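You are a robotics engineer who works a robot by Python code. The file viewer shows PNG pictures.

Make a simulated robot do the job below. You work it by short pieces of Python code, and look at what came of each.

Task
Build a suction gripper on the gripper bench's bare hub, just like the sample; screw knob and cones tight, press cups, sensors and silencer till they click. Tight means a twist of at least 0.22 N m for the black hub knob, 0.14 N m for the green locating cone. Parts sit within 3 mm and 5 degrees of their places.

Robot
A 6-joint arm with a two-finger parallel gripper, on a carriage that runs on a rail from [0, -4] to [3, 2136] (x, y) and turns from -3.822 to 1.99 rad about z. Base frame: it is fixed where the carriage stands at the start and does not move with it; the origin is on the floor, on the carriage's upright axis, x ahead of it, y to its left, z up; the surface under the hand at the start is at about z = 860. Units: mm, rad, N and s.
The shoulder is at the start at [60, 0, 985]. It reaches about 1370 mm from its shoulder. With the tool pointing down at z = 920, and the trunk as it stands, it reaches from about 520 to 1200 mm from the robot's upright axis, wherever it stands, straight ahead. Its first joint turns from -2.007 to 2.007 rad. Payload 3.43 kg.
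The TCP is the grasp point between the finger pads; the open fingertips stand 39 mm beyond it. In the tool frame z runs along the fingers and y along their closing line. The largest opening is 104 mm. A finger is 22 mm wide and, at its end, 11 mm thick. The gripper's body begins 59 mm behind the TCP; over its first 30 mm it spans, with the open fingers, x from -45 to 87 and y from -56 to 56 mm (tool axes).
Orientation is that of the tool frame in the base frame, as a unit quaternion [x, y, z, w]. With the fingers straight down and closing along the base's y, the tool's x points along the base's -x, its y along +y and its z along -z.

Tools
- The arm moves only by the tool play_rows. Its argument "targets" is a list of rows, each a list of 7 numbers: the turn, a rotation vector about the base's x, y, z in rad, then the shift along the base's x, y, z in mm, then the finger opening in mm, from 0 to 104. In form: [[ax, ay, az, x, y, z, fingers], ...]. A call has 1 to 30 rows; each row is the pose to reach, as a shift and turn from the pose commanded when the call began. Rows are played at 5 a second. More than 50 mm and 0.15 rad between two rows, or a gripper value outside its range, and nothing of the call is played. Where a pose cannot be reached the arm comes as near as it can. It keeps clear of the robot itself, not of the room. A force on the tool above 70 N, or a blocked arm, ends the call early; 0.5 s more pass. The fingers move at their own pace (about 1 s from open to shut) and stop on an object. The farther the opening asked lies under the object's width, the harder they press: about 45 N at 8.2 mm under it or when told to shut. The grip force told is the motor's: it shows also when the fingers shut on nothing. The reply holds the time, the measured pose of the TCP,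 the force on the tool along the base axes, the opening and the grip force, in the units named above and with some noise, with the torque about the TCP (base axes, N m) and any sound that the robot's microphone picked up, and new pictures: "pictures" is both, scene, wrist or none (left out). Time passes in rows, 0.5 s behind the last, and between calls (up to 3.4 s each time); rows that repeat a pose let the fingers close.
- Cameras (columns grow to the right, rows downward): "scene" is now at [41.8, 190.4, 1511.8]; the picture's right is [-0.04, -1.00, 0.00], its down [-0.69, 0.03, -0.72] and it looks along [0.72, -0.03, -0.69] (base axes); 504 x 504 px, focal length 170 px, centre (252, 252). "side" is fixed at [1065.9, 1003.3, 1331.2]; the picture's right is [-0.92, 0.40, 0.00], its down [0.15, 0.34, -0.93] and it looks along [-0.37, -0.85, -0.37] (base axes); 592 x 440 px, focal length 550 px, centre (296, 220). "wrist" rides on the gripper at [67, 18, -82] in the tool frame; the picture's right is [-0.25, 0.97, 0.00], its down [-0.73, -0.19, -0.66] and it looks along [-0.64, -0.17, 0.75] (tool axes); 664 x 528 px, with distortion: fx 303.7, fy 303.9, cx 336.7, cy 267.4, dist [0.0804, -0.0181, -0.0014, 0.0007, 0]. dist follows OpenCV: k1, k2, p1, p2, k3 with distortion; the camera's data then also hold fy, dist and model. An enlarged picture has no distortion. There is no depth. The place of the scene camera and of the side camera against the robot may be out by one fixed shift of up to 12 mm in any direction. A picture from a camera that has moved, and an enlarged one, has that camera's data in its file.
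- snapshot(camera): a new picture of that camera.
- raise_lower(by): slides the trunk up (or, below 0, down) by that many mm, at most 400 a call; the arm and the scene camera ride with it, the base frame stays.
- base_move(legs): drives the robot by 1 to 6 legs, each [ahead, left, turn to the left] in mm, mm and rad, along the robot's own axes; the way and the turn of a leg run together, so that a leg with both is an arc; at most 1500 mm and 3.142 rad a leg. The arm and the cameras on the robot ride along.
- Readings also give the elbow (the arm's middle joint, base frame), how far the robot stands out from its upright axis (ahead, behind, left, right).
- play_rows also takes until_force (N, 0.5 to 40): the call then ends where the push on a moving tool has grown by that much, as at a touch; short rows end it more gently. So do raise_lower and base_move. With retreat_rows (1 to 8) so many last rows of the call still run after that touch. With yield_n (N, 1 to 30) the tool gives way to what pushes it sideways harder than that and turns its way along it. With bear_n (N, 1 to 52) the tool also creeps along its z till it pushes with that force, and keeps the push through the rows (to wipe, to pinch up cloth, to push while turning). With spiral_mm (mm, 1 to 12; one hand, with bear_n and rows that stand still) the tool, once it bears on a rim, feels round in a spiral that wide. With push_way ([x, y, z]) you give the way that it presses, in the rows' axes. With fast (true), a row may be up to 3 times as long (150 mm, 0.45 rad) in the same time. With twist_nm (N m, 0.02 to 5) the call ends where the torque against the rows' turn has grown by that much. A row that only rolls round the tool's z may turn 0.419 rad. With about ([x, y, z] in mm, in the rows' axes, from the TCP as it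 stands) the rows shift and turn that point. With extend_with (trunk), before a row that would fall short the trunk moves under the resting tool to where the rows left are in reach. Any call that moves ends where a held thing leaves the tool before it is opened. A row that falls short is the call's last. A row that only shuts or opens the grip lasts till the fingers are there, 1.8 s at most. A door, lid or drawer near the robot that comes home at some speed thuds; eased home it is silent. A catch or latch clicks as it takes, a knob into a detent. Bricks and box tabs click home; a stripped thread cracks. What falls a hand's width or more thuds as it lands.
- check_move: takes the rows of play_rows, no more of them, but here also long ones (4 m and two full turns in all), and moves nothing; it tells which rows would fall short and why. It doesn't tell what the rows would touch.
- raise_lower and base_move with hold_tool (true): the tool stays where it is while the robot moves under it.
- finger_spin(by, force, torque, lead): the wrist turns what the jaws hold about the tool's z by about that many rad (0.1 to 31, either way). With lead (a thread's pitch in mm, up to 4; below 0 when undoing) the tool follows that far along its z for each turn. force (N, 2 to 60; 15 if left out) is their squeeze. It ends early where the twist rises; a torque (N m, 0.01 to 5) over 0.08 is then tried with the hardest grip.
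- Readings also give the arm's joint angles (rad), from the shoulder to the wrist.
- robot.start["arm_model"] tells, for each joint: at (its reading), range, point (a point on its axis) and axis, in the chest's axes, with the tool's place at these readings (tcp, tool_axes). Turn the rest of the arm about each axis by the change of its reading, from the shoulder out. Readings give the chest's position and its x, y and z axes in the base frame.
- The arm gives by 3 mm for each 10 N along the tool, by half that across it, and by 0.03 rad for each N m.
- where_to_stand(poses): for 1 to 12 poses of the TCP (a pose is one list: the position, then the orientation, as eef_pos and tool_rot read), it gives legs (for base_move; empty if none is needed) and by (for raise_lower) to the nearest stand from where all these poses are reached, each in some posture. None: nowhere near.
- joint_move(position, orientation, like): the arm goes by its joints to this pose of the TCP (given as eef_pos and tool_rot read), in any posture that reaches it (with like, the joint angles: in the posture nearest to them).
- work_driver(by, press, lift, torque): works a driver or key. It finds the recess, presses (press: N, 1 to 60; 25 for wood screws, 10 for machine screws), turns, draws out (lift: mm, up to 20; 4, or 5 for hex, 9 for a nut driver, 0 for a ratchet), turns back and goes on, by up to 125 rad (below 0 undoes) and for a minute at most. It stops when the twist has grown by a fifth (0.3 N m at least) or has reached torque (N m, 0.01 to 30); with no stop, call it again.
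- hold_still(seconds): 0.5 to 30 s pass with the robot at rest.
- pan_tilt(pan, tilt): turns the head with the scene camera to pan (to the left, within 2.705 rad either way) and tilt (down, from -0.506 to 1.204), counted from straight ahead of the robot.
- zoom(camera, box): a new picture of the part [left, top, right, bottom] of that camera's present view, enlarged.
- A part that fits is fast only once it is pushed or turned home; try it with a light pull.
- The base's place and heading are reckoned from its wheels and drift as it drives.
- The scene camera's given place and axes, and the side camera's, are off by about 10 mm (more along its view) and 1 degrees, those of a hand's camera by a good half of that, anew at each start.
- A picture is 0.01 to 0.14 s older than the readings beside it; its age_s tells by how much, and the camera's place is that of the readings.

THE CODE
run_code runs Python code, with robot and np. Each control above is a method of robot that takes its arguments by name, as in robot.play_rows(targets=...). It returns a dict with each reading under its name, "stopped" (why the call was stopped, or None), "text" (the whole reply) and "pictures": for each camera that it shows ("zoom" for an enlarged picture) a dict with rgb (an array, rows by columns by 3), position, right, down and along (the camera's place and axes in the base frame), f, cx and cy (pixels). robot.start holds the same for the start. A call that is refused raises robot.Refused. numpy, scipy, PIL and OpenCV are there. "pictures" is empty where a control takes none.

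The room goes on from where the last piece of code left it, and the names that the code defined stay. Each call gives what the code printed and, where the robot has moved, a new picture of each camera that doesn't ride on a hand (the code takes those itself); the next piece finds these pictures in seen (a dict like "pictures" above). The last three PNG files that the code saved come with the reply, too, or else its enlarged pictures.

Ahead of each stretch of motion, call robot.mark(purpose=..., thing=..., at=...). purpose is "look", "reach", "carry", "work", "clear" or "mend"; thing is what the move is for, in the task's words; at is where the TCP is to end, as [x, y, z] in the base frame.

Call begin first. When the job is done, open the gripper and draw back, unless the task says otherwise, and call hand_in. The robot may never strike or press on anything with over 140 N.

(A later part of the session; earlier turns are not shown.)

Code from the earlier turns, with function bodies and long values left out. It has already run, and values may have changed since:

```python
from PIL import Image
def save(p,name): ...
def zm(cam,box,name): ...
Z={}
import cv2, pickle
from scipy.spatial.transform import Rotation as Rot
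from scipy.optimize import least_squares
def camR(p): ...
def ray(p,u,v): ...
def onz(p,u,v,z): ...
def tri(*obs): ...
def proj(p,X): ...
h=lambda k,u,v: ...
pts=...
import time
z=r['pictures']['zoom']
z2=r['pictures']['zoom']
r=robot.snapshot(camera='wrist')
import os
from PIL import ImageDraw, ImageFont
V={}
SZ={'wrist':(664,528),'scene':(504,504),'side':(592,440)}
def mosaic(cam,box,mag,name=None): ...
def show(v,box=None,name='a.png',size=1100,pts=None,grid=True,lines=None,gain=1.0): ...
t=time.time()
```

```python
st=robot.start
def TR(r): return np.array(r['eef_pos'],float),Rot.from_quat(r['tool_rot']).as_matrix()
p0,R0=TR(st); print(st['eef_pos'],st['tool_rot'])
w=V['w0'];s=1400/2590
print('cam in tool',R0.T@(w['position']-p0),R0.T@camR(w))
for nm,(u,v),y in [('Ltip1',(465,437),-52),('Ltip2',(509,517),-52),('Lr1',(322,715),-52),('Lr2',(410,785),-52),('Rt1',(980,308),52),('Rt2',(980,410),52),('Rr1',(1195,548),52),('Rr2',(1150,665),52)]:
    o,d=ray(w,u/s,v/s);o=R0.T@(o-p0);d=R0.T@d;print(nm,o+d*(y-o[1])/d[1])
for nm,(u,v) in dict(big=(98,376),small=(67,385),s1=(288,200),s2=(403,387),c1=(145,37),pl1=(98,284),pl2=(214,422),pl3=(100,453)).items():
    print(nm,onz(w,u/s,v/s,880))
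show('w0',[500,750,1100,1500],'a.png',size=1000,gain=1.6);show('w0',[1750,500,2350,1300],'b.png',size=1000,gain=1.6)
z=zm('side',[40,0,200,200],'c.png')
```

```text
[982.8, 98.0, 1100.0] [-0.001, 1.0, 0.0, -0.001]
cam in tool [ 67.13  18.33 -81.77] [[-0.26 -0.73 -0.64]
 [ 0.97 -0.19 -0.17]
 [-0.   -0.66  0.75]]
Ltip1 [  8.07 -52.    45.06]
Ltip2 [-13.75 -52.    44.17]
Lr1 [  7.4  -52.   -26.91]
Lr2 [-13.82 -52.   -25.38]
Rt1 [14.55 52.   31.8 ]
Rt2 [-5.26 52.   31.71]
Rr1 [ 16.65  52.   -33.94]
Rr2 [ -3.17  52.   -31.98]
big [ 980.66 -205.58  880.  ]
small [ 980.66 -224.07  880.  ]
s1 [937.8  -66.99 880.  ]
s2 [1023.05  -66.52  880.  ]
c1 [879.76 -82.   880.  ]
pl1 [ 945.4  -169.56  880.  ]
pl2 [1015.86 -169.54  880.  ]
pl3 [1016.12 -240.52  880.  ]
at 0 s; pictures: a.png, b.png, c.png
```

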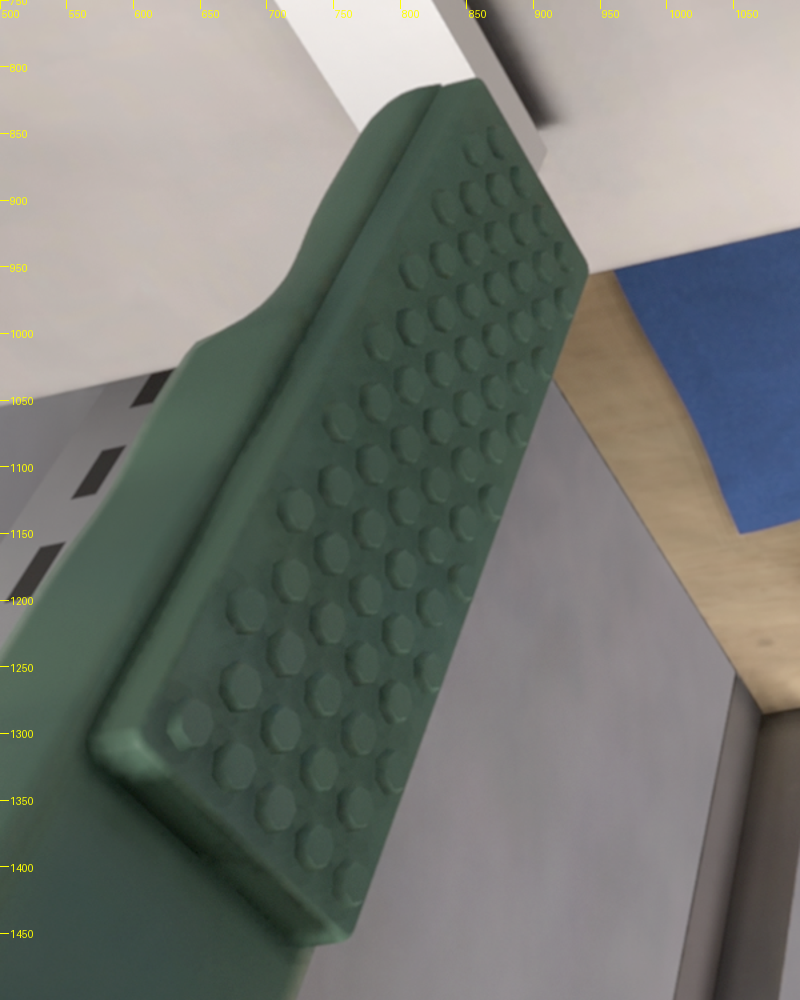

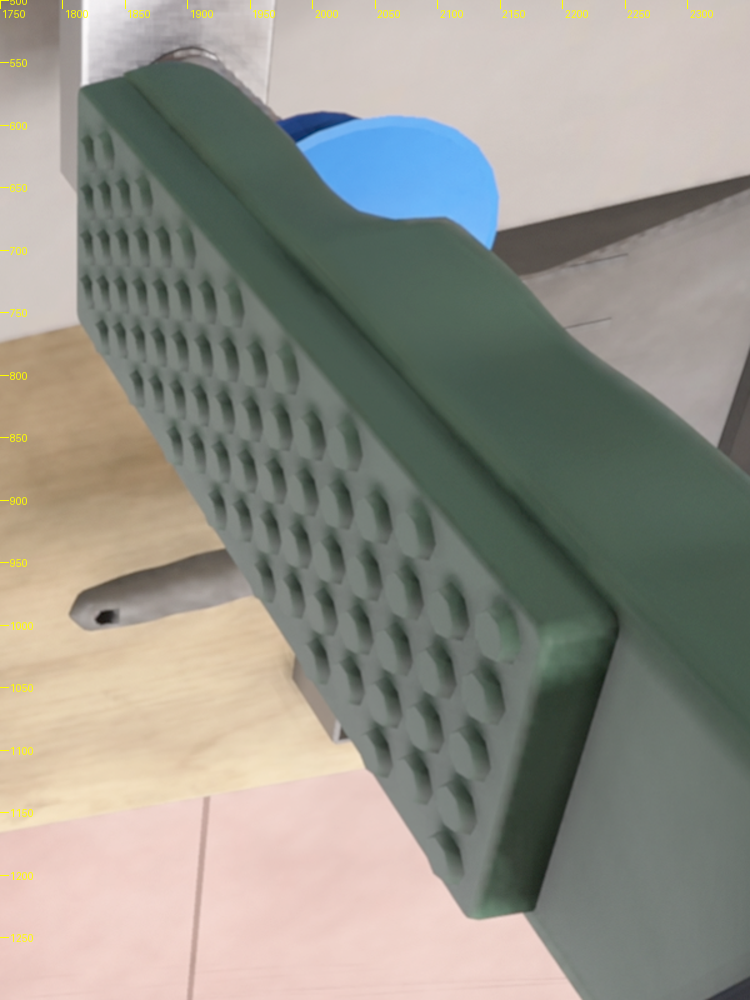

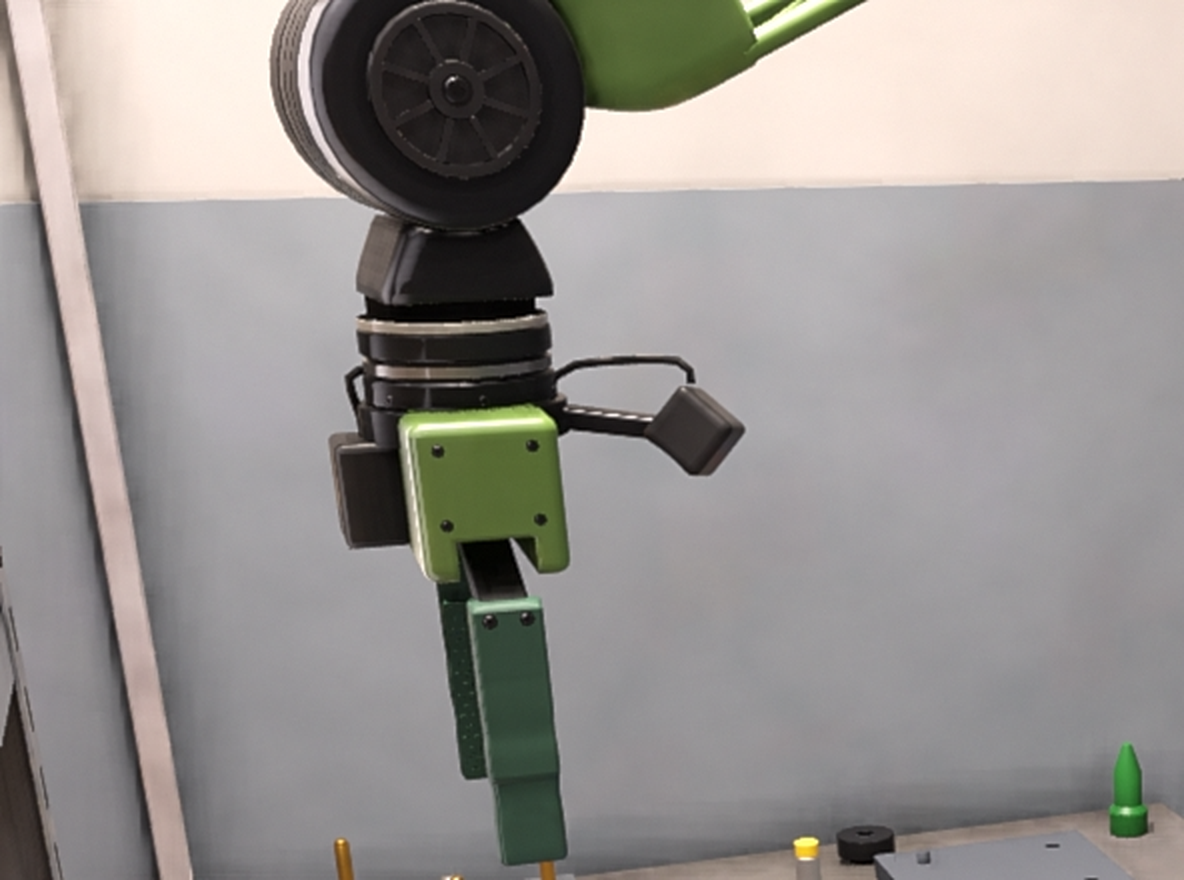

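```python
from scipy.spatial.transform import Slerp
from scipy.ndimage import gaussian_filter1d
RD=np.array([[-1.,0,0],[0,1,0],[0,0,-1]])
def RZ(a): return Rot.from_rotvec([0,0,np.radians(a)]).as_matrix()
def ORI(yaw,tilt=0,az=0):
    """tool down, yawed; then leaned by tilt (deg) so that the fingers point toward azimuth az"""
    ax=RZ(az)@np.array([0,-1.,0])
    return Rot.from_rotvec(ax*np.radians(tilt)).as_matrix()@RZ(yaw)@RD
CMD={'p':p0.copy(),'R':RD.copy(),'g':104.}
LAST={'r':st}
LOG=[]
def brief(r):
    p,R=TR(r);e=Rot.from_matrix(R@CMD['R'].T).as_rotvec()
    print('t',r['time_s'],'pos',p,'cmd',CMD['p'],'rot err',np.round(e*1000,1),'F',r['contact_force'],'T',r['torque'],'gap',r['finger_gap'],'grip',r['grasp_force'],'q',r['joint angles'],'STOP' if r['stopped'] else '',r['stopped'] or '')
    known=('time_s','eef_pos','tool_rot','contact_force','torque:','finger_gap','grasp_force','joint angles','elbow','trunk travel','robot x, y','stands out','chest','head pan')
    for L in r['text'].split('\n'):
        if not L.startswith(known): print('   |',L)
def plan(wps,v=40,w=0.13,blend=12,acc=2.0):
    P=[CMD['p']]+[np.array(x[0],float) for x in wps]
    Rs=[CMD['R']];G=[CMD['g']]
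    for x in wps:
        Rs.append(x[1] if len(x)>1 and x[1] is not None else Rs[-1]);G.append(x[2] if len(x)>2 and x[2] is not None else G[-1])
    rr=Rot.from_matrix(np.array(Rs))
    vs=[x[3] if len(x)>3 else v for x in wps]
    T=[0]
    for i in range(len(wps)):
        T.append(T[-1]+max(np.linalg.norm(P[i+1]-P[i])/vs[i],(rr[i+1]*rr[i].inv()).magnitude()/w,0.05))
    dt=0.02;tt=np.append(np.arange(0,T[-1],dt),T[-1])
    pp=np.stack([np.interp(tt,T,np.array(P)[:,k]) for k in range(3)],1);gg=np.interp(tt,T,G)
    qq=Slerp(T,rr)(tt).as_quat()
    for i in range(1,len(qq)):
        if qq[i]@qq[i-1]<0: qq[i]*=-1
    A=np.c_[pp,qq,gg];k=int(acc/dt*0.6);k2=int(0.7/dt)
    for kk in (k,k2):
        if kk>1:
            A=np.r_[np.repeat(A[:1],kk-1,0),A,np.repeat(A[-1:],kk-1,0)]
            A=np.stack([np.convolve(A[:,j],np.ones(kk)/kk,'valid') for j in range(8)],1)
    n=max(1,int(np.ceil((len(A)-1)*dt-0.5)))
    idx=np.round(np.linspace(0,len(A)-1,n+1)[1:]).astype(int)
    return [(A[i,:3],Rot.from_quat(A[i,3:7]).as_matrix(),float(A[i,7])) for i in idx]
def torows(poses):
    return [[*map(float,Rot.from_matrix(R@CMD['R'].T).as_rotvec()),*map(float,p-CMD['p']),float(np.clip(g,0,104))] for p,R,g in poses]
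def play(poses,quiet=False,**kw):
    while poses:
        part,poses=poses[:30],poses[30:]
        r=robot.play_rows(targets=torows(part),**kw);LAST['r']=r;LOG.append({k:v for k,v in r.items() if k!='pictures'})
        if r['stopped'] or 'bear_n' in kw or 'yield_n' in kw:
            CMD['p'],CMD['R']=TR(r);CMD['g']=part[-1][2]
            brief(r);return r
        CMD['p'],CMD['R'],CMD['g']=part[-1][0].copy(),part[-1][1].copy(),part[-1][2]
    if not quiet: brief(r)
    return r
def chk(poses):
    print(len(poses),'rows;',robot.check_move(targets=torows(poses[-30:] if len(poses)>30 else poses))['text'])
def mark(purpose,thing,at): robot.mark(purpose=purpose,thing=thing,at=[round(float(x),1) for x in at])
ps=plan([((981,-205,995),ORI(90),104)])
print(np.array(torows(ps)));chk(ps)
```

```text
[[   0.      0.      0.03   -0.03   -5.12   -1.77  104.  ]
 [   0.      0.      0.14   -0.16  -26.83   -9.3   104.  ]
 [   0.      0.      0.27   -0.31  -51.91  -17.99  104.  ]
 [   0.      0.      0.4    -0.45  -76.48  -26.5   104.  ]
 [   0.      0.      0.53   -0.6  -101.56  -35.19  104.  ]
 [   0.      0.      0.66   -0.75 -126.64  -43.88  104.  ]
 [   0.      0.      0.79   -0.9  -151.71  -52.57  104.  ]
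 [   0.      0.      0.92   -1.05 -176.79  -61.26  104.  ]
 [   0.      0.      1.05   -1.2  -201.87  -69.95  104.  ]
 [   0.      0.      1.18   -1.35 -226.94  -78.64  104.  ]
 [   0.      0.      1.3    -1.49 -251.52  -87.16  104.  ]
 [   0.      0.      1.43   -1.64 -276.59  -95.85  104.  ]
 [   0.      0.      1.55   -1.77 -298.12 -103.31  104.  ]
 [   0.      0.      1.57   -1.8  -303.   -105.    104.  ]]
14 rows; every row is in reach
at 0 s; pictures: scene, side
```

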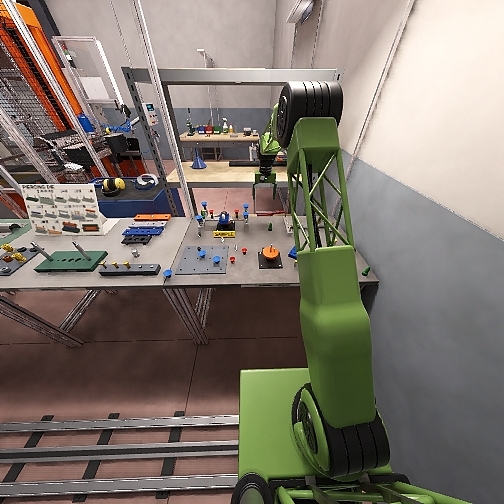

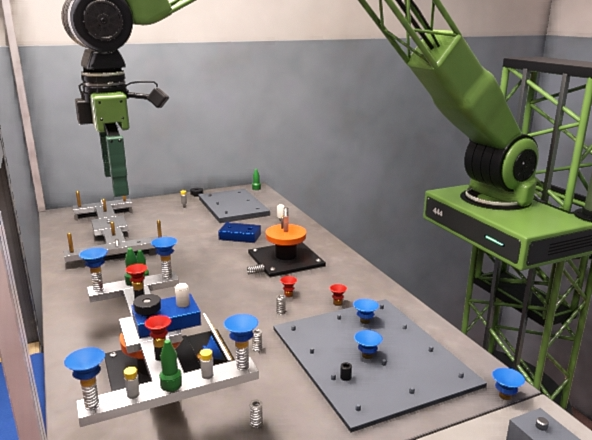

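```python
mark('reach','gripper frame',(981,-205,995))
r=play(ps)
def look(name,box=(0,0,664,400),mag=4):
    v=mosaic('wrist',list(box),mag,name);v['r']={k:x for k,x in LAST['r'].items() if k!='pictures'};v['cmd']=(CMD['p'].copy(),CMD['R'].copy())
    pickle.dump(v,open('my/%s.pkl'%name,'wb'))
    p,R=TR(LAST['r']);print(name,'cam in tool',R.T@(v['position']-p),'cam',v['position'])
    return v
look('w1');show('w1',name='a.png',size=1400)
```

```text
t 3.3 pos [ 983.  -204.7  995.4] cmd [ 981. -205.  995.] rot err [-2.8  0.   0. ] F [-0.6, -0.2, -1.1] T [0.0, 0.03, 0.0] gap 103.9 grip 0.1 q [0.218, 0.817, 0.0, 1.333, 0.0, 0.991, -1.787]  
   | joints allow a turn about the tool's z of: [4.712, -1.222]
w1 cam in tool [ 66.63  17.8  -81.91] cam [ 965.2 -271.1 1077.5]
at 3 s; pictures: scene, side, a.png
```

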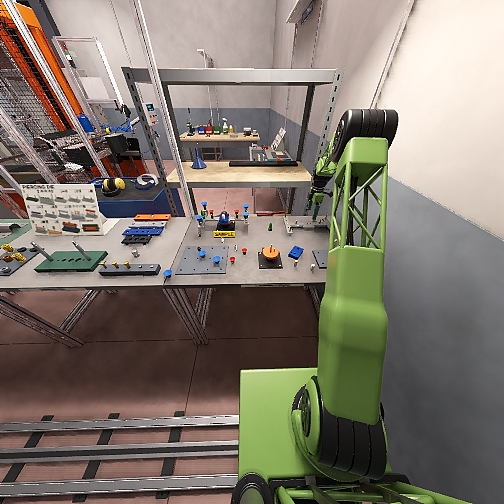

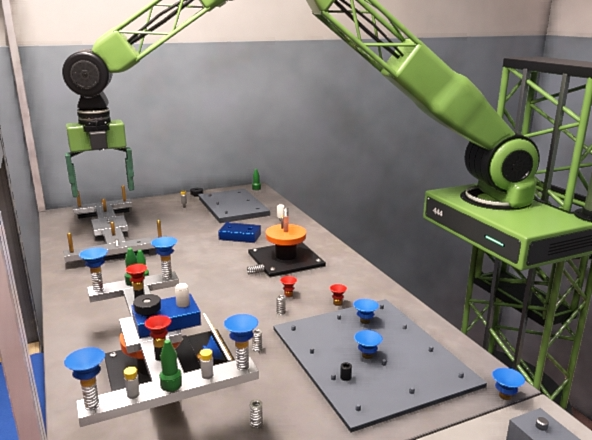

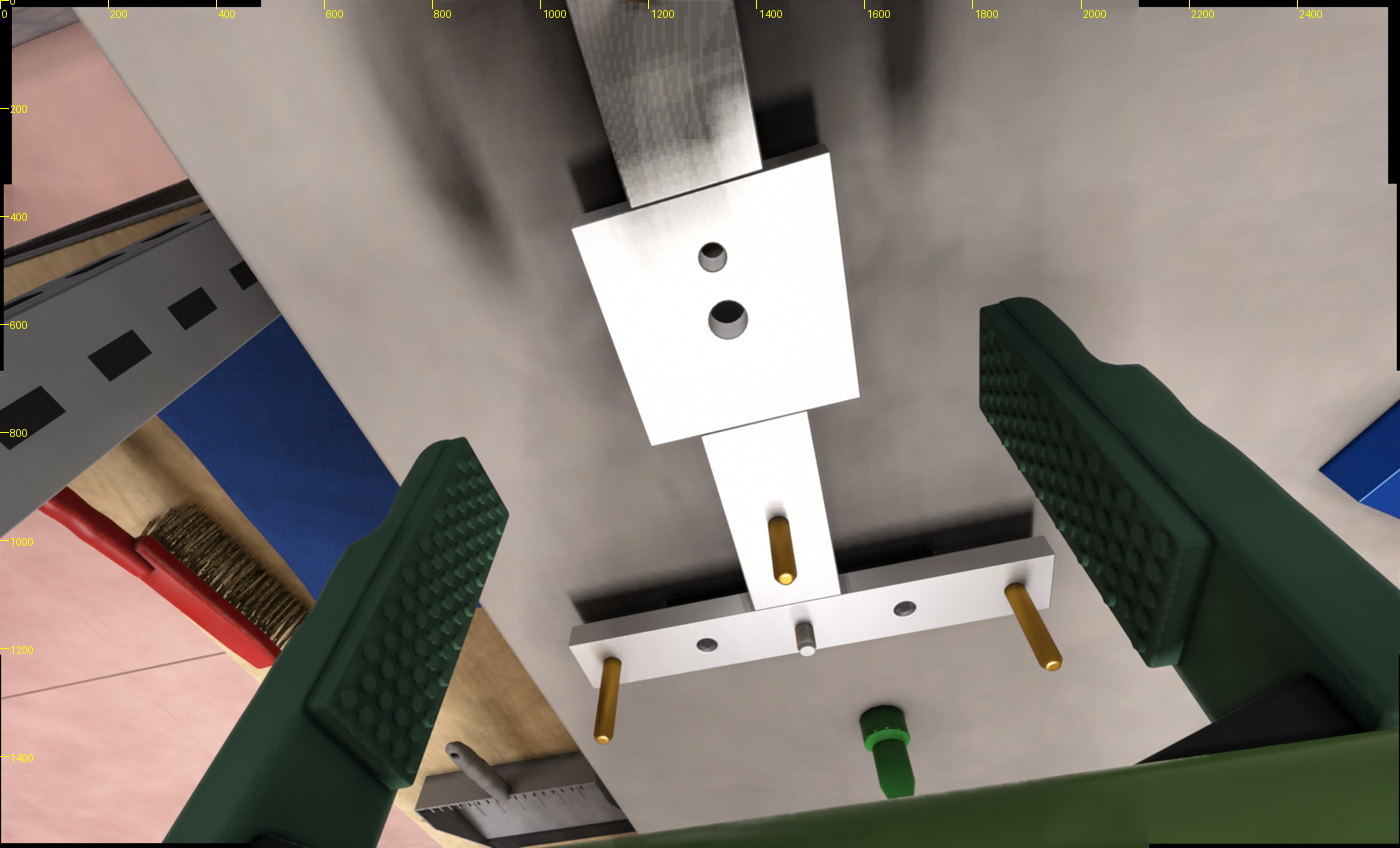

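```python
from scipy.ndimage import map_coordinates, gaussian_filter
def samp(v,P,sig=0.8):
    key='_g%.1f'%sig
    if key not in v: v[key]=cv2.GaussianBlur(v['rgb'].astype(np.float32),(0,0),sig)
    P=np.asarray(P,np.float32)
    return cv2.remap(v[key],P[...,0]-0.5,P[...,1]-0.5,cv2.INTER_CUBIC)
def edges(v,P,N,rng,sig=0.8,fn=None,bias=0.0):
    """search for the strongest edge along the normals N from the points P"""
    t=np.arange(-rng-1,rng+1.01,0.25)
    Q=P[:,None,:]+t[None,:,None]*N[:,None,:]
    I=samp(v,Q,sig)
    D=I[:,4:]-I[:,:-4];tt=t[2:-2]
    G=np.linalg.norm(D,axis=2) if fn is None else fn(D)
    G=gaussian_filter1d(G,2,axis=1)
    k=np.clip((G*(1-bias*(tt/rng)**2)).argmax(1),1,G.shape[1]-2);i=np.arange(len(P))
    a,b,c=G[i,k-1],G[i,k],G[i,k+1];den=a-2*b+c
    off=tt[k]+0.25*np.clip(np.where(den<0,0.5*(a-c)/np.where(den<0,den,-1),0),-1,1)
    return P+off[:,None]*N,b
def rays(v,U):
    d=np.c_[(U[:,0]-v['cx'])/v['f'],(U[:,1]-v['cy'])/v['f'],np.ones(len(U))]@camR(v).T
    return d/np.linalg.norm(d,axis=1)[:,None]
def onzs(v,U,z):
    d=rays(v,np.atleast_2d(np.asarray(U,float)));return v['position']+d*((z-v['position'][2])/d[:,2])[:,None]
def circ(c,r,n=90,a0=0,a1=360,R=None):
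    a=np.radians(np.linspace(a0,a1,n,endpoint=(a1-a0<360)));L=r*np.c_[np.cos(a),np.sin(a),0*a]
    return np.asarray(c,float)+(L if R is None else L@R.T)
def fitcirc(v,c,r,rng=(8,3),a0=0,a1=360,fixr=False,fn=None,sig=0.8,bias=0.0):
    c=np.array(c,float)
    for g in rng:
        U=proj(v,circ(c,r,120,a0,a1));T=np.gradient(U,axis=0);N=np.c_[T[:,1],-T[:,0]];N/=np.linalg.norm(N,axis=1)[:,None]
        if np.mean(np.sum(N*(U-proj(v,c)),1))<0:N=-N
        E,s=edges(v,U,N,g,sig,fn,bias);X=onzs(v,E,c[2]);sc=np.linalg.norm(c-v['position'])/v['f']
        f=lambda x:(np.linalg.norm(X[:,:2]-x[:2],axis=1)-(r if fixr else x[2]))/sc
        o=least_squares(f,[c[0],c[1],r],loss='cauchy',f_scale=0.7);c[:2]=o.x[:2]
        if not fixr:r=o.x[2]
    return dict(c=c,r=r,uv=proj(v,c)[0],E=E,mad=np.median(np.abs(o.fun)))
def fitline(v,a,b,rng=(6,2.5),t0=0.08,t1=0.92,fn=None):
    a=np.array(a,float);b=np.array(b,float)
    for g in rng:
        t=np.linspace(t0,t1,60);d=(b-a)/np.linalg.norm(b-a);n=np.array([d[1],-d[0]])
        P=a+t[:,None]*(b-a);E,s=edges(v,P,np.tile(n,(60,1)),g,fn=fn);off=(E-P)@n
        o=least_squares(lambda x:x[0]*(1-t)+x[1]*t-off,[np.median(off)]*2,loss='cauchy',f_scale=0.5).x
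        a,b=a+o[0]*n,b+o[1]*n
    return a,b
def isect(l1,l2):
    h=lambda p:np.r_[p,1];x=np.cross(np.cross(h(l1[0]),h(l1[1])),np.cross(h(l2[0]),h(l2[1])));return x[:2]/x[2]
def montage(items,name='a.png',cell=330,cols=4,gain=1.0):
    ims=[]
    for it in items:
        v,uv,half=it[:3];kw=it[3] if len(it)>3 else {}
        show(v,[uv[0]-half,uv[1]-half,uv[0]+half,uv[1]+half],'my/t.png',size=cell,gain=gain,**kw);ims.append(Image.open('my/t.png').copy())
    cols=min(cols,len(ims));M=Image.new('RGB',(cols*cell,-(-len(ims)//cols)*cell))
    for i,im in enumerate(ims):M.paste(im,((i%cols)*cell,(i//cols)*cell))
    M.save(name)
OBS={}  # (view,point)->uv
s=1400/2590;items=[]
def holeobs(vn,nm,uv,z,r,**kw):
    v=V[vn];o=fitcirc(v,onzs(v,uv,z)[0],r,**kw);OBS[vn,nm]=o['uv'];print(vn,nm,o['c'],round(o['r'],2),round(o['mad'],2))
    items.append((v,o['uv'],max(25,1.8*np.ptp(o['E'][:,0])/2),dict(lines=[proj(v,circ(o['c'],o['r']))],pts=[o['uv']])));return o
for vn,d in dict(w0=dict(big=(98,376),small=(67,385),s1=(288,200),s2=(403,387)),w1=dict(big=(728,319),small=(712,257),s1=(905,608),s2=(707,645))).items():
    for nm,uv in d.items(): holeobs(vn,'F_'+nm,np.array(uv)/s,880,{'big':5.7,'small':3.8}.get(nm,4.5))
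montage(items)
```

```text
w0 F_big [ 981.12 -205.44  880.  ] 5.74 0.13
w0 F_small [ 981.16 -224.    880.  ] 3.75 0.12
w0 F_s1 [938.32 -66.9  880.  ] 4.63 0.13
w0 F_s2 [1023.77  -66.76  880.  ] 4.61 0.11
w1 F_big [ 979.38 -195.46  880.  ] 5.94 0.1
w1 F_small [ 979.36 -213.85  880.  ] 4.06 0.1
w1 F_s1 [936.79 -58.29 880.  ] 4.55 0.24
w1 F_s2 [1022.49  -57.53  880.  ] 4.55 0.17
at 3 s; pictures: t.png, a.png
```

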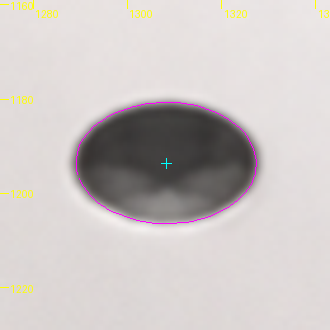

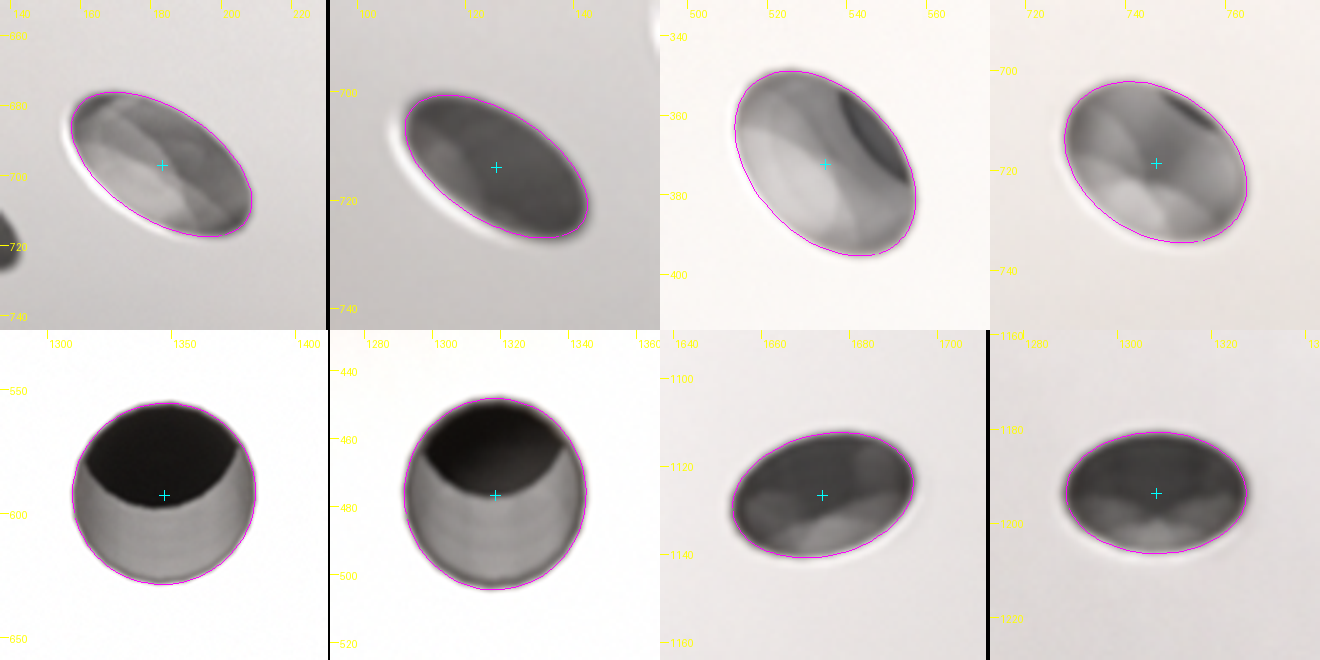

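```python
items=[]
for vn,d in dict(w0=dict(stemB=(141,86),stemR=(205,362),stud=(340,313),cone=(555,173)),w1=dict(stemB=(1053,664),stemR=(786,578),stud=(807,651),stemA=(603,739))).items():
    for nm,uv in d.items(): items.append((V[vn],np.array(uv)/s,35))
montage(items,'a.png')
items=[]
def cornerobs(vn,nm,a,c,b,**kw):
    v=V[vn];l1=fitline(v,c,a,**kw);l2=fitline(v,c,b,**kw);x=isect(l1,l2);OBS[vn,nm]=x
    items.append((v,x,30,dict(lines=[l1,l2],pts=[x])));return x
A=lambda *x:np.array(x,float)/s
cornerobs('w0','F_pl1',A(20,309),A(98,284),A(150,346))
cornerobs('w0','F_pl2',A(190,393),A(214,422),A(110,450))
cornerobs('w0','F_pl3',A(200,426),A(100,453),A(78,430))
cornerobs('w0','F_c1',A(165,70),A(145,37),A(215,11))
cornerobs('w1','F_pl1',A(835,200),A(860,397),A(812,408))
cornerobs('w1','F_pl2',A(700,435),A(652,446),A(580,250))
cornerobs('w1','F_pl3',A(640,415),A(572,229),A(625,213))
cornerobs('w1','F_pl4',A(770,171),A(830,153),A(855,360))
cornerobs('w1','F_c1',A(1054,560),A(1049,608),A(860,641))
montage(items,'b.png',cols=5,cell=260)
```

```text
at 3 s; pictures: a.png, t.png, b.png
```

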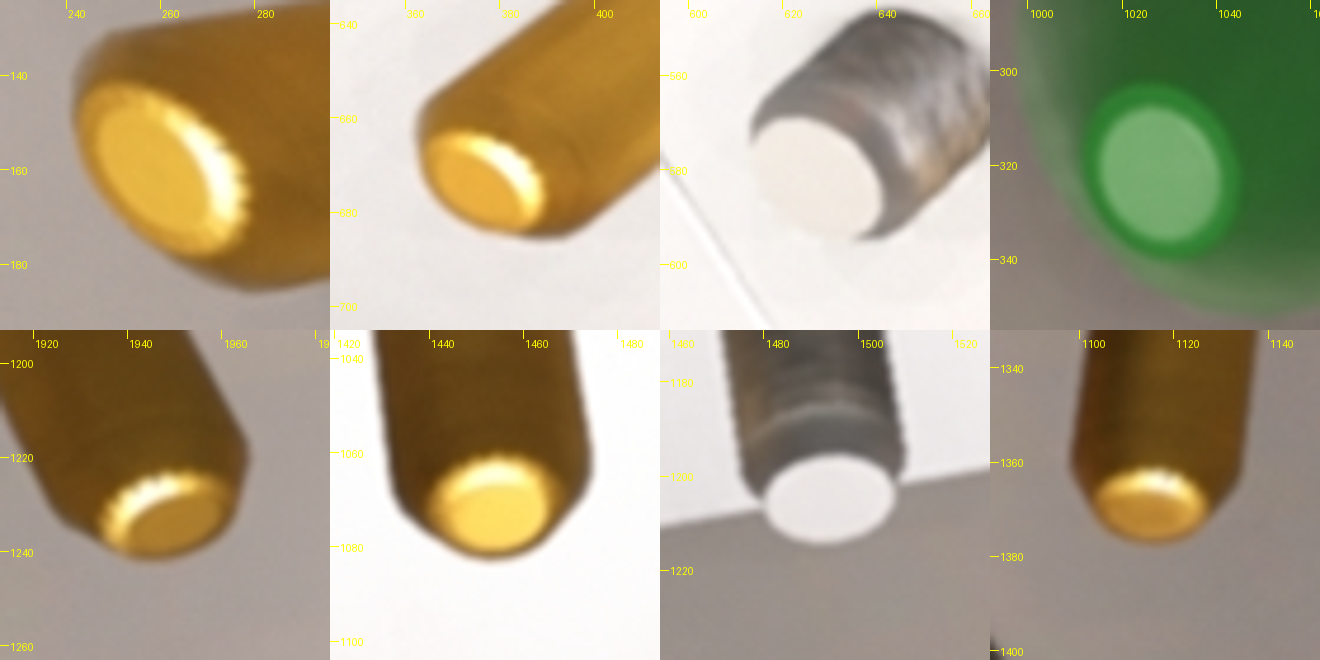

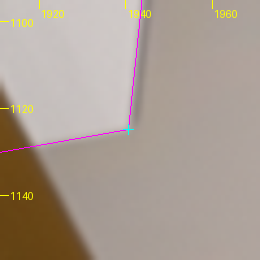

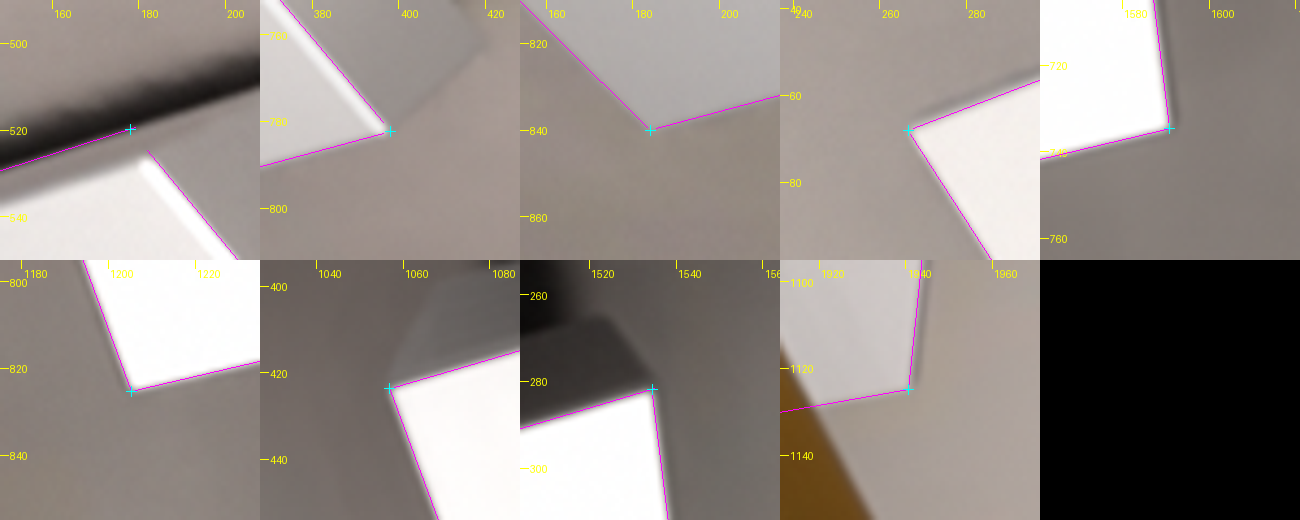

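```python
OBS['w0','F_pl1']=np.array([181.5,526.3]);OBS['w0','F_pl2']=np.array([397.2,782.2])
OBS['w1','F_c2']=OBS.pop(('w1','F_c1'))
items=[]
cornerobs('w1','F_c1',A(1049,608),A(1054,555),A(860,591),rng=(4,2))
for k,uv in {('w0','F_stemB'):(258.5,162.5),('w0','F_stemR'):(375,673.5),('w0','F_stud'):(627.5,582),('w0','cone1'):(1028,321.7),('w1','F_stemB'):(1949.8,1234.5),('w1','F_stemR'):(1454.3,1073),('w1','F_stud'):(1494,1204.7),('w1','F_stemA'):(1115.2,1371)}.items(): OBS[k]=np.array(uv)
# nominal mount from the two readings
def toolcam(v):
    p,R=TR(v['r']);return R.T@(v['position']-p),R.T@camR(v)
V['w0']['r']={k:x for k,x in st.items() if k not in('pictures',)}
for n in('w0','w1'):
    a,b=toolcam(V[n]);print(a,np.round(b,4).tolist())
Cn=np.array([67.,18,-82]);Rn=toolcam(V['w1'])[1]
def rectpad(v,C,R,y,name,ppm=14):
    xs=np.arange(-14,14,1/ppm);zs=np.arange(-34,43,1/ppm)
    Xg,Zg=np.meshgrid(xs,zs,indexing='ij');P=np.stack([Xg,np.full_like(Xg,y),Zg],-1).reshape(-1,3)
    c=(P-C)@R;U=np.c_[v['f']*c[:,0]/c[:,2]+v['cx'],v['f']*c[:,1]/c[:,2]+v['cy']].reshape(len(xs),len(zs),2)
    im=samp(v,U);g=im.mean(2);g=g-cv2.GaussianBlur(g,(0,0),40)
    im=np.clip(128+g*7,0,255).astype(np.uint8);return im,U
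Cg=np.array([67,14.3,-82.])
iL,UL=rectpad(V['w1'],Cg,Rn,-52,'');iR,UR=rectpad(V['w1'],Cg,Rn,52,'')
Image.fromarray(np.r_[iL,iR]).save('b.png');montage(items,'a.png')
```

```text
[ 67.13  18.33 -81.77] [[-0.255, -0.7289, -0.6353], [0.9669, -0.1933, -0.1664], [-0.0015, -0.6568, 0.7541]]
[ 66.63  17.8  -81.91] [[-0.2538, -0.7285, -0.6363], [0.9673, -0.192, -0.1659], [-0.0013, -0.6576, 0.7534]]
at 3 s; pictures: b.png, t.png, a.png
```

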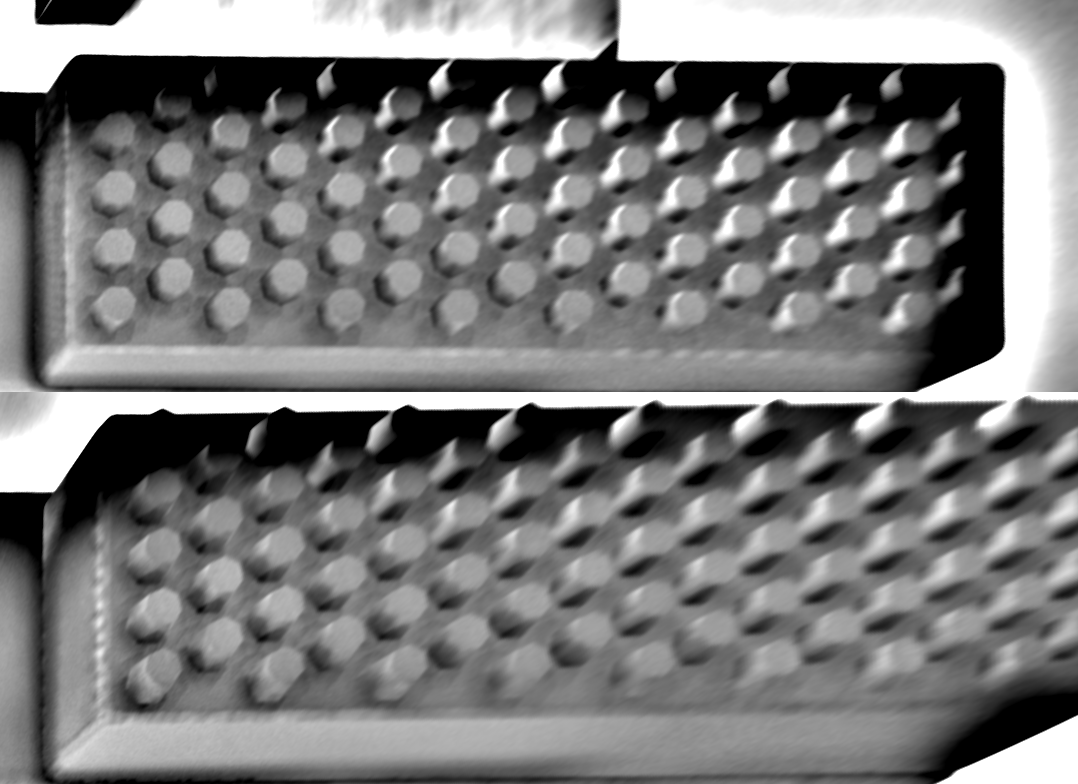

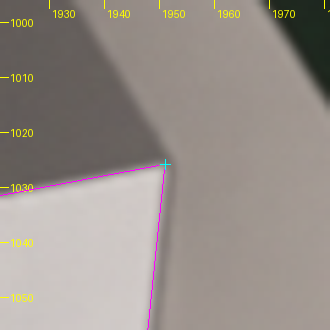

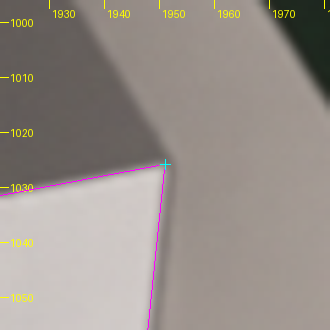

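```python
PAD=[]
for row,u,vs in [(0,115,(134,190,248,306)),(2,229,(133,190,248,306)),(4,343,(133,191,249,307)),(8,573,(134,191,249,307)),(14,912,(137,194,251,308))]:
    for j,vv in enumerate(vs): PAD.append((-1,row,j-1,UL[vv,u]))
for row,us,vs in [(0,(158,157,157,155),(489,550,609,670)),(2,(281,280,280,280),(487,547,606,666)),(4,(404,404,403,402),(485,544,604,663)),(8,(648,)*4,(481,541,600,660))]:
    for j,(u,vv) in enumerate(zip(us,vs)): PAD.append((1,row,j-1,UR[vv-392,u]))
# silhouette of the tip edges
v=V['w1'];TIP=[(-1,fitline(v,A(466,439),A(508,512),t0=.15,t1=.85)),(1,fitline(v,A(980,312),A(980,405),t0=.15,t1=.85))]
FAR=[(-1,fitline(v,A(505,530),A(414,780),t0=.1,t1=.9)),(1,fitline(v,A(983,412),A(1147,663),t0=.1,t1=.9))]
Rn=Rot.from_matrix([toolcam(V[n])[1] for n in('w0','w1')]).mean().as_matrix();Cn=np.array([66.9,18.0,-81.9])
RAW={}
def raw(n):
    if n not in RAW: RAW[n]=(np.array(V[n]['position'],float),camR(V[n]))
    return RAW[n]
def toolof(n):
    c,R=raw(n);Rt=R@Rn.T;return c-Rt@Cn,Rt
CAL=dict(wrist=np.zeros(6),scene=np.zeros(6),side=np.zeros(6))
def pose(n,cal,dv=None):
    c,R=raw(n);d=cal[V[n]['cam']]
    if V[n]['cam']=='wrist':
        p,Rt=toolof(n)
        if dv is not None: p=p+dv[:3];Rt=Rot.from_rotvec(dv[3:]/1000).as_matrix()@Rt
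        return p+Rt@(Cn+d[:3]),Rt@Rot.from_rotvec(d[3:]/1000).as_matrix()@Rn
    return c+d[:3],Rot.from_rotvec(d[3:]/1000).as_matrix()@R
def pj(v,C,R,X):
    c=(np.atleast_2d(X)-C)@R;return np.c_[v['f']*c[:,0]/c[:,2]+v['cx'],v['f']*c[:,1]/c[:,2]+v['cy']]
def apply():
    for n,v in V.items():
        C,R=pose(n,CAL);v['position']=C;v['right'],v['down'],v['along']=R.T.copy()
PTS={};SIG={};PADP=np.array([-25.5,4.1,4.1,0.]);SAMEZ=[];KNOWN=[]
def BA(verbose=True,padw=1.0):
    global PADP
    names=sorted({k[1] for k in OBS if sum(1 for q in OBS if q[1]==k[1])>=2})
    for n in V: raw(n)
    for nm in names:
        if nm not in PTS: PTS[nm]=tri(*[(V[a],*uv) for (a,b),uv in OBS.items() if b==nm])[0]
    ob=[(a,names.index(b),uv,SIG.get((a,b),0.6)) for (a,b),uv in OBS.items() if b in names]
    vs=sorted({o[0] for o in ob})
    x0=np.r_[CAL['wrist'],CAL['scene'],CAL['side'],PADP,np.concatenate([PTS[n] for n in names])]
    v1=V['w1']
    def f(x,parts=False):
        cal=dict(wrist=x[:6],scene=x[6:12],side=x[12:18]);z0,dz,dx,dy=x[18:22];X=x[22:].reshape(-1,3)
        ps={n:pose(n,cal) for n in vs}
        r1=np.array([(pj(V[a],*ps[a],X[i])[0]-uv)/sg for a,i,uv,sg in ob])
        C=Cn+x[:3];R=Rot.from_rotvec(x[3:6]/1000).as_matrix()@Rn
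        r2=(pj(v1,C,R,np.array([[j*dx,sd*(51.95+dy),z0+row*dz] for sd,row,j,uv in PAD]))-np.array([q[3] for q in PAD]))/3.0*padw
        r3=[]
        for sd,L in TIP:
            dd=[R@np.array([(q[0]-v1['cx'])/v1['f'],(q[1]-v1['cy'])/v1['f'],1]) for q in L];n=np.cross(*dd);n/=np.linalg.norm(n)
            if n[2]<0:n=-n
            r3.append((n@(np.array([0,sd*(51.95+1.3),38.0])-C)+1.0)/0.5)
        r4=np.r_[x[:3]/6,x[3:6]/10,x[6:9]/15,x[9:12]/20,x[12:15]/15,x[15:18]/20,dy/0.3]
        r5=[(X[names.index(a),2]-X[names.index(b),2])/0.1 for a,b in SAMEZ if a in names and b in names]+[(X[names.index(a),k]-val)/sg for a,k,val,sg in KNOWN if a in names]
        if parts: return r1,r2,r3,r5
        return np.r_[r1.ravel(),r2.ravel(),r3,r4,r5]
    o=least_squares(f,x0,loss='soft_l1',f_scale=1.5);x=o.x
    CAL.update(wrist=x[:6],scene=x[6:12],side=x[12:18]);PADP=x[18:22]
    for i,n in enumerate(names):PTS[n]=x[22+3*i:25+3*i]
    sd=np.sqrt(np.diag(np.linalg.inv(o.jac.T@o.jac)))
    apply();r1,r2,r3,r5=f(x,True)
    print('wrist',x[:6],'+-',sd[:6],'\nscene',x[6:12],'\nside',x[12:18],'\npad',PADP,'pad rms px',3*np.sqrt((r2**2).mean())/padw,'tip',np.array(r3)*.5)
    if verbose:
        for i,n in enumerate(names): print('%-10s'%n,PTS[n],'+-',sd[22+3*i:25+3*i],' '.join('%s:%.1f'%(a,np.linalg.norm(r1[k])*sg) for k,(a,j,uv,sg) in enumerate(ob) if j==i))
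SAMEZ+=[('F_big','F_small'),('F_big','F_pl1'),('F_big','F_pl2'),('F_big','F_pl3'),('F_s1','F_s2'),('F_s1','F_c1')]
BA()
```

```text
wrist [  0.04  -3.97  -2.78 -10.76  -3.58  -1.68] +- [0.52 0.14 0.92 0.76 1.59 1.08] 
scene [-0. -0. -0. -0. -0. -0.] 
side [ 0. -0.  0.  0. -0. -0.] 
pad [-28.56   4.07   4.06  -1.16] pad rms px 1.1044398067141603 tip [ 0.11 -0.24]
F_big      [ 980.77 -196.86  888.33] +- [0.13 0.3  1.01] w0:0.1 w1:0.0
F_c1       [881.93 -77.76 888.72] +- [0.35 0.28 0.97] w0:0.1 w1:0.2
F_pl1      [ 946.31 -162.48  888.33] +- [0.21 0.28 1.01] w0:0.4 w1:0.4
F_pl2      [1015.15 -162.47  888.32] +- [0.11 0.24 1.01] w0:0.2 w1:0.1
F_pl3      [1015.24 -231.37  888.34] +- [0.11 0.33 1.02] w0:0.2 w1:0.1
F_s1       [939.05 -62.94 888.7 ] +- [0.29 0.22 0.98] w0:0.0 w1:0.1
F_s2       [1022.42  -62.92  888.68] +- [0.2  0.17 0.98] w0:0.2 w1:0.2
F_small    [ 980.79 -214.75  888.31] +- [0.12 0.32 1.02] w0:0.2 w1:0.1
F_stemB    [896.54 -63.12 928.9 ] +- [0.32 0.26 0.95] w0:0.4 w1:0.7
F_stemR    [ 980.67 -119.57  918.55] +- [0.2  0.22 0.97] w0:0.9 w1:0.7
F_stud     [980.7  -62.95 901.68] +- [0.24 0.18 0.98] w0:0.1 w1:0.1
at 3 s; pictures: none, as the robot has not moved
```

```python
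def vert(v,uv,xy):
    o,d=ray(v,*uv);t=((np.array(xy[:2])-o[:2])@d[:2])/(d[:2]@d[:2]);X=o+t*d;return X[2],np.linalg.norm(X[:2]-xy[:2])
v=V['w1'];c4=onzs(v,OBS['w1','F_pl4'],888.33)[0];print(c4,vert(v,(1524.5,264),c4))
print('w0 side',vert(V['w0'],(420.5,763),PTS['F_pl2']))
show('sd0',[30,100,500,450],'a.png',size=1300);show('sc0',[640,110,900,290],'b.png',size=1300)
```

```text
[ 946.43 -231.49  888.33] (np.float64(876.8444699033402), np.float64(0.34231477237815194))
w0 side (np.float64(877.2501027353744), np.float64(0.3248224440587484))
at 3 s; pictures: a.png, b.png
```

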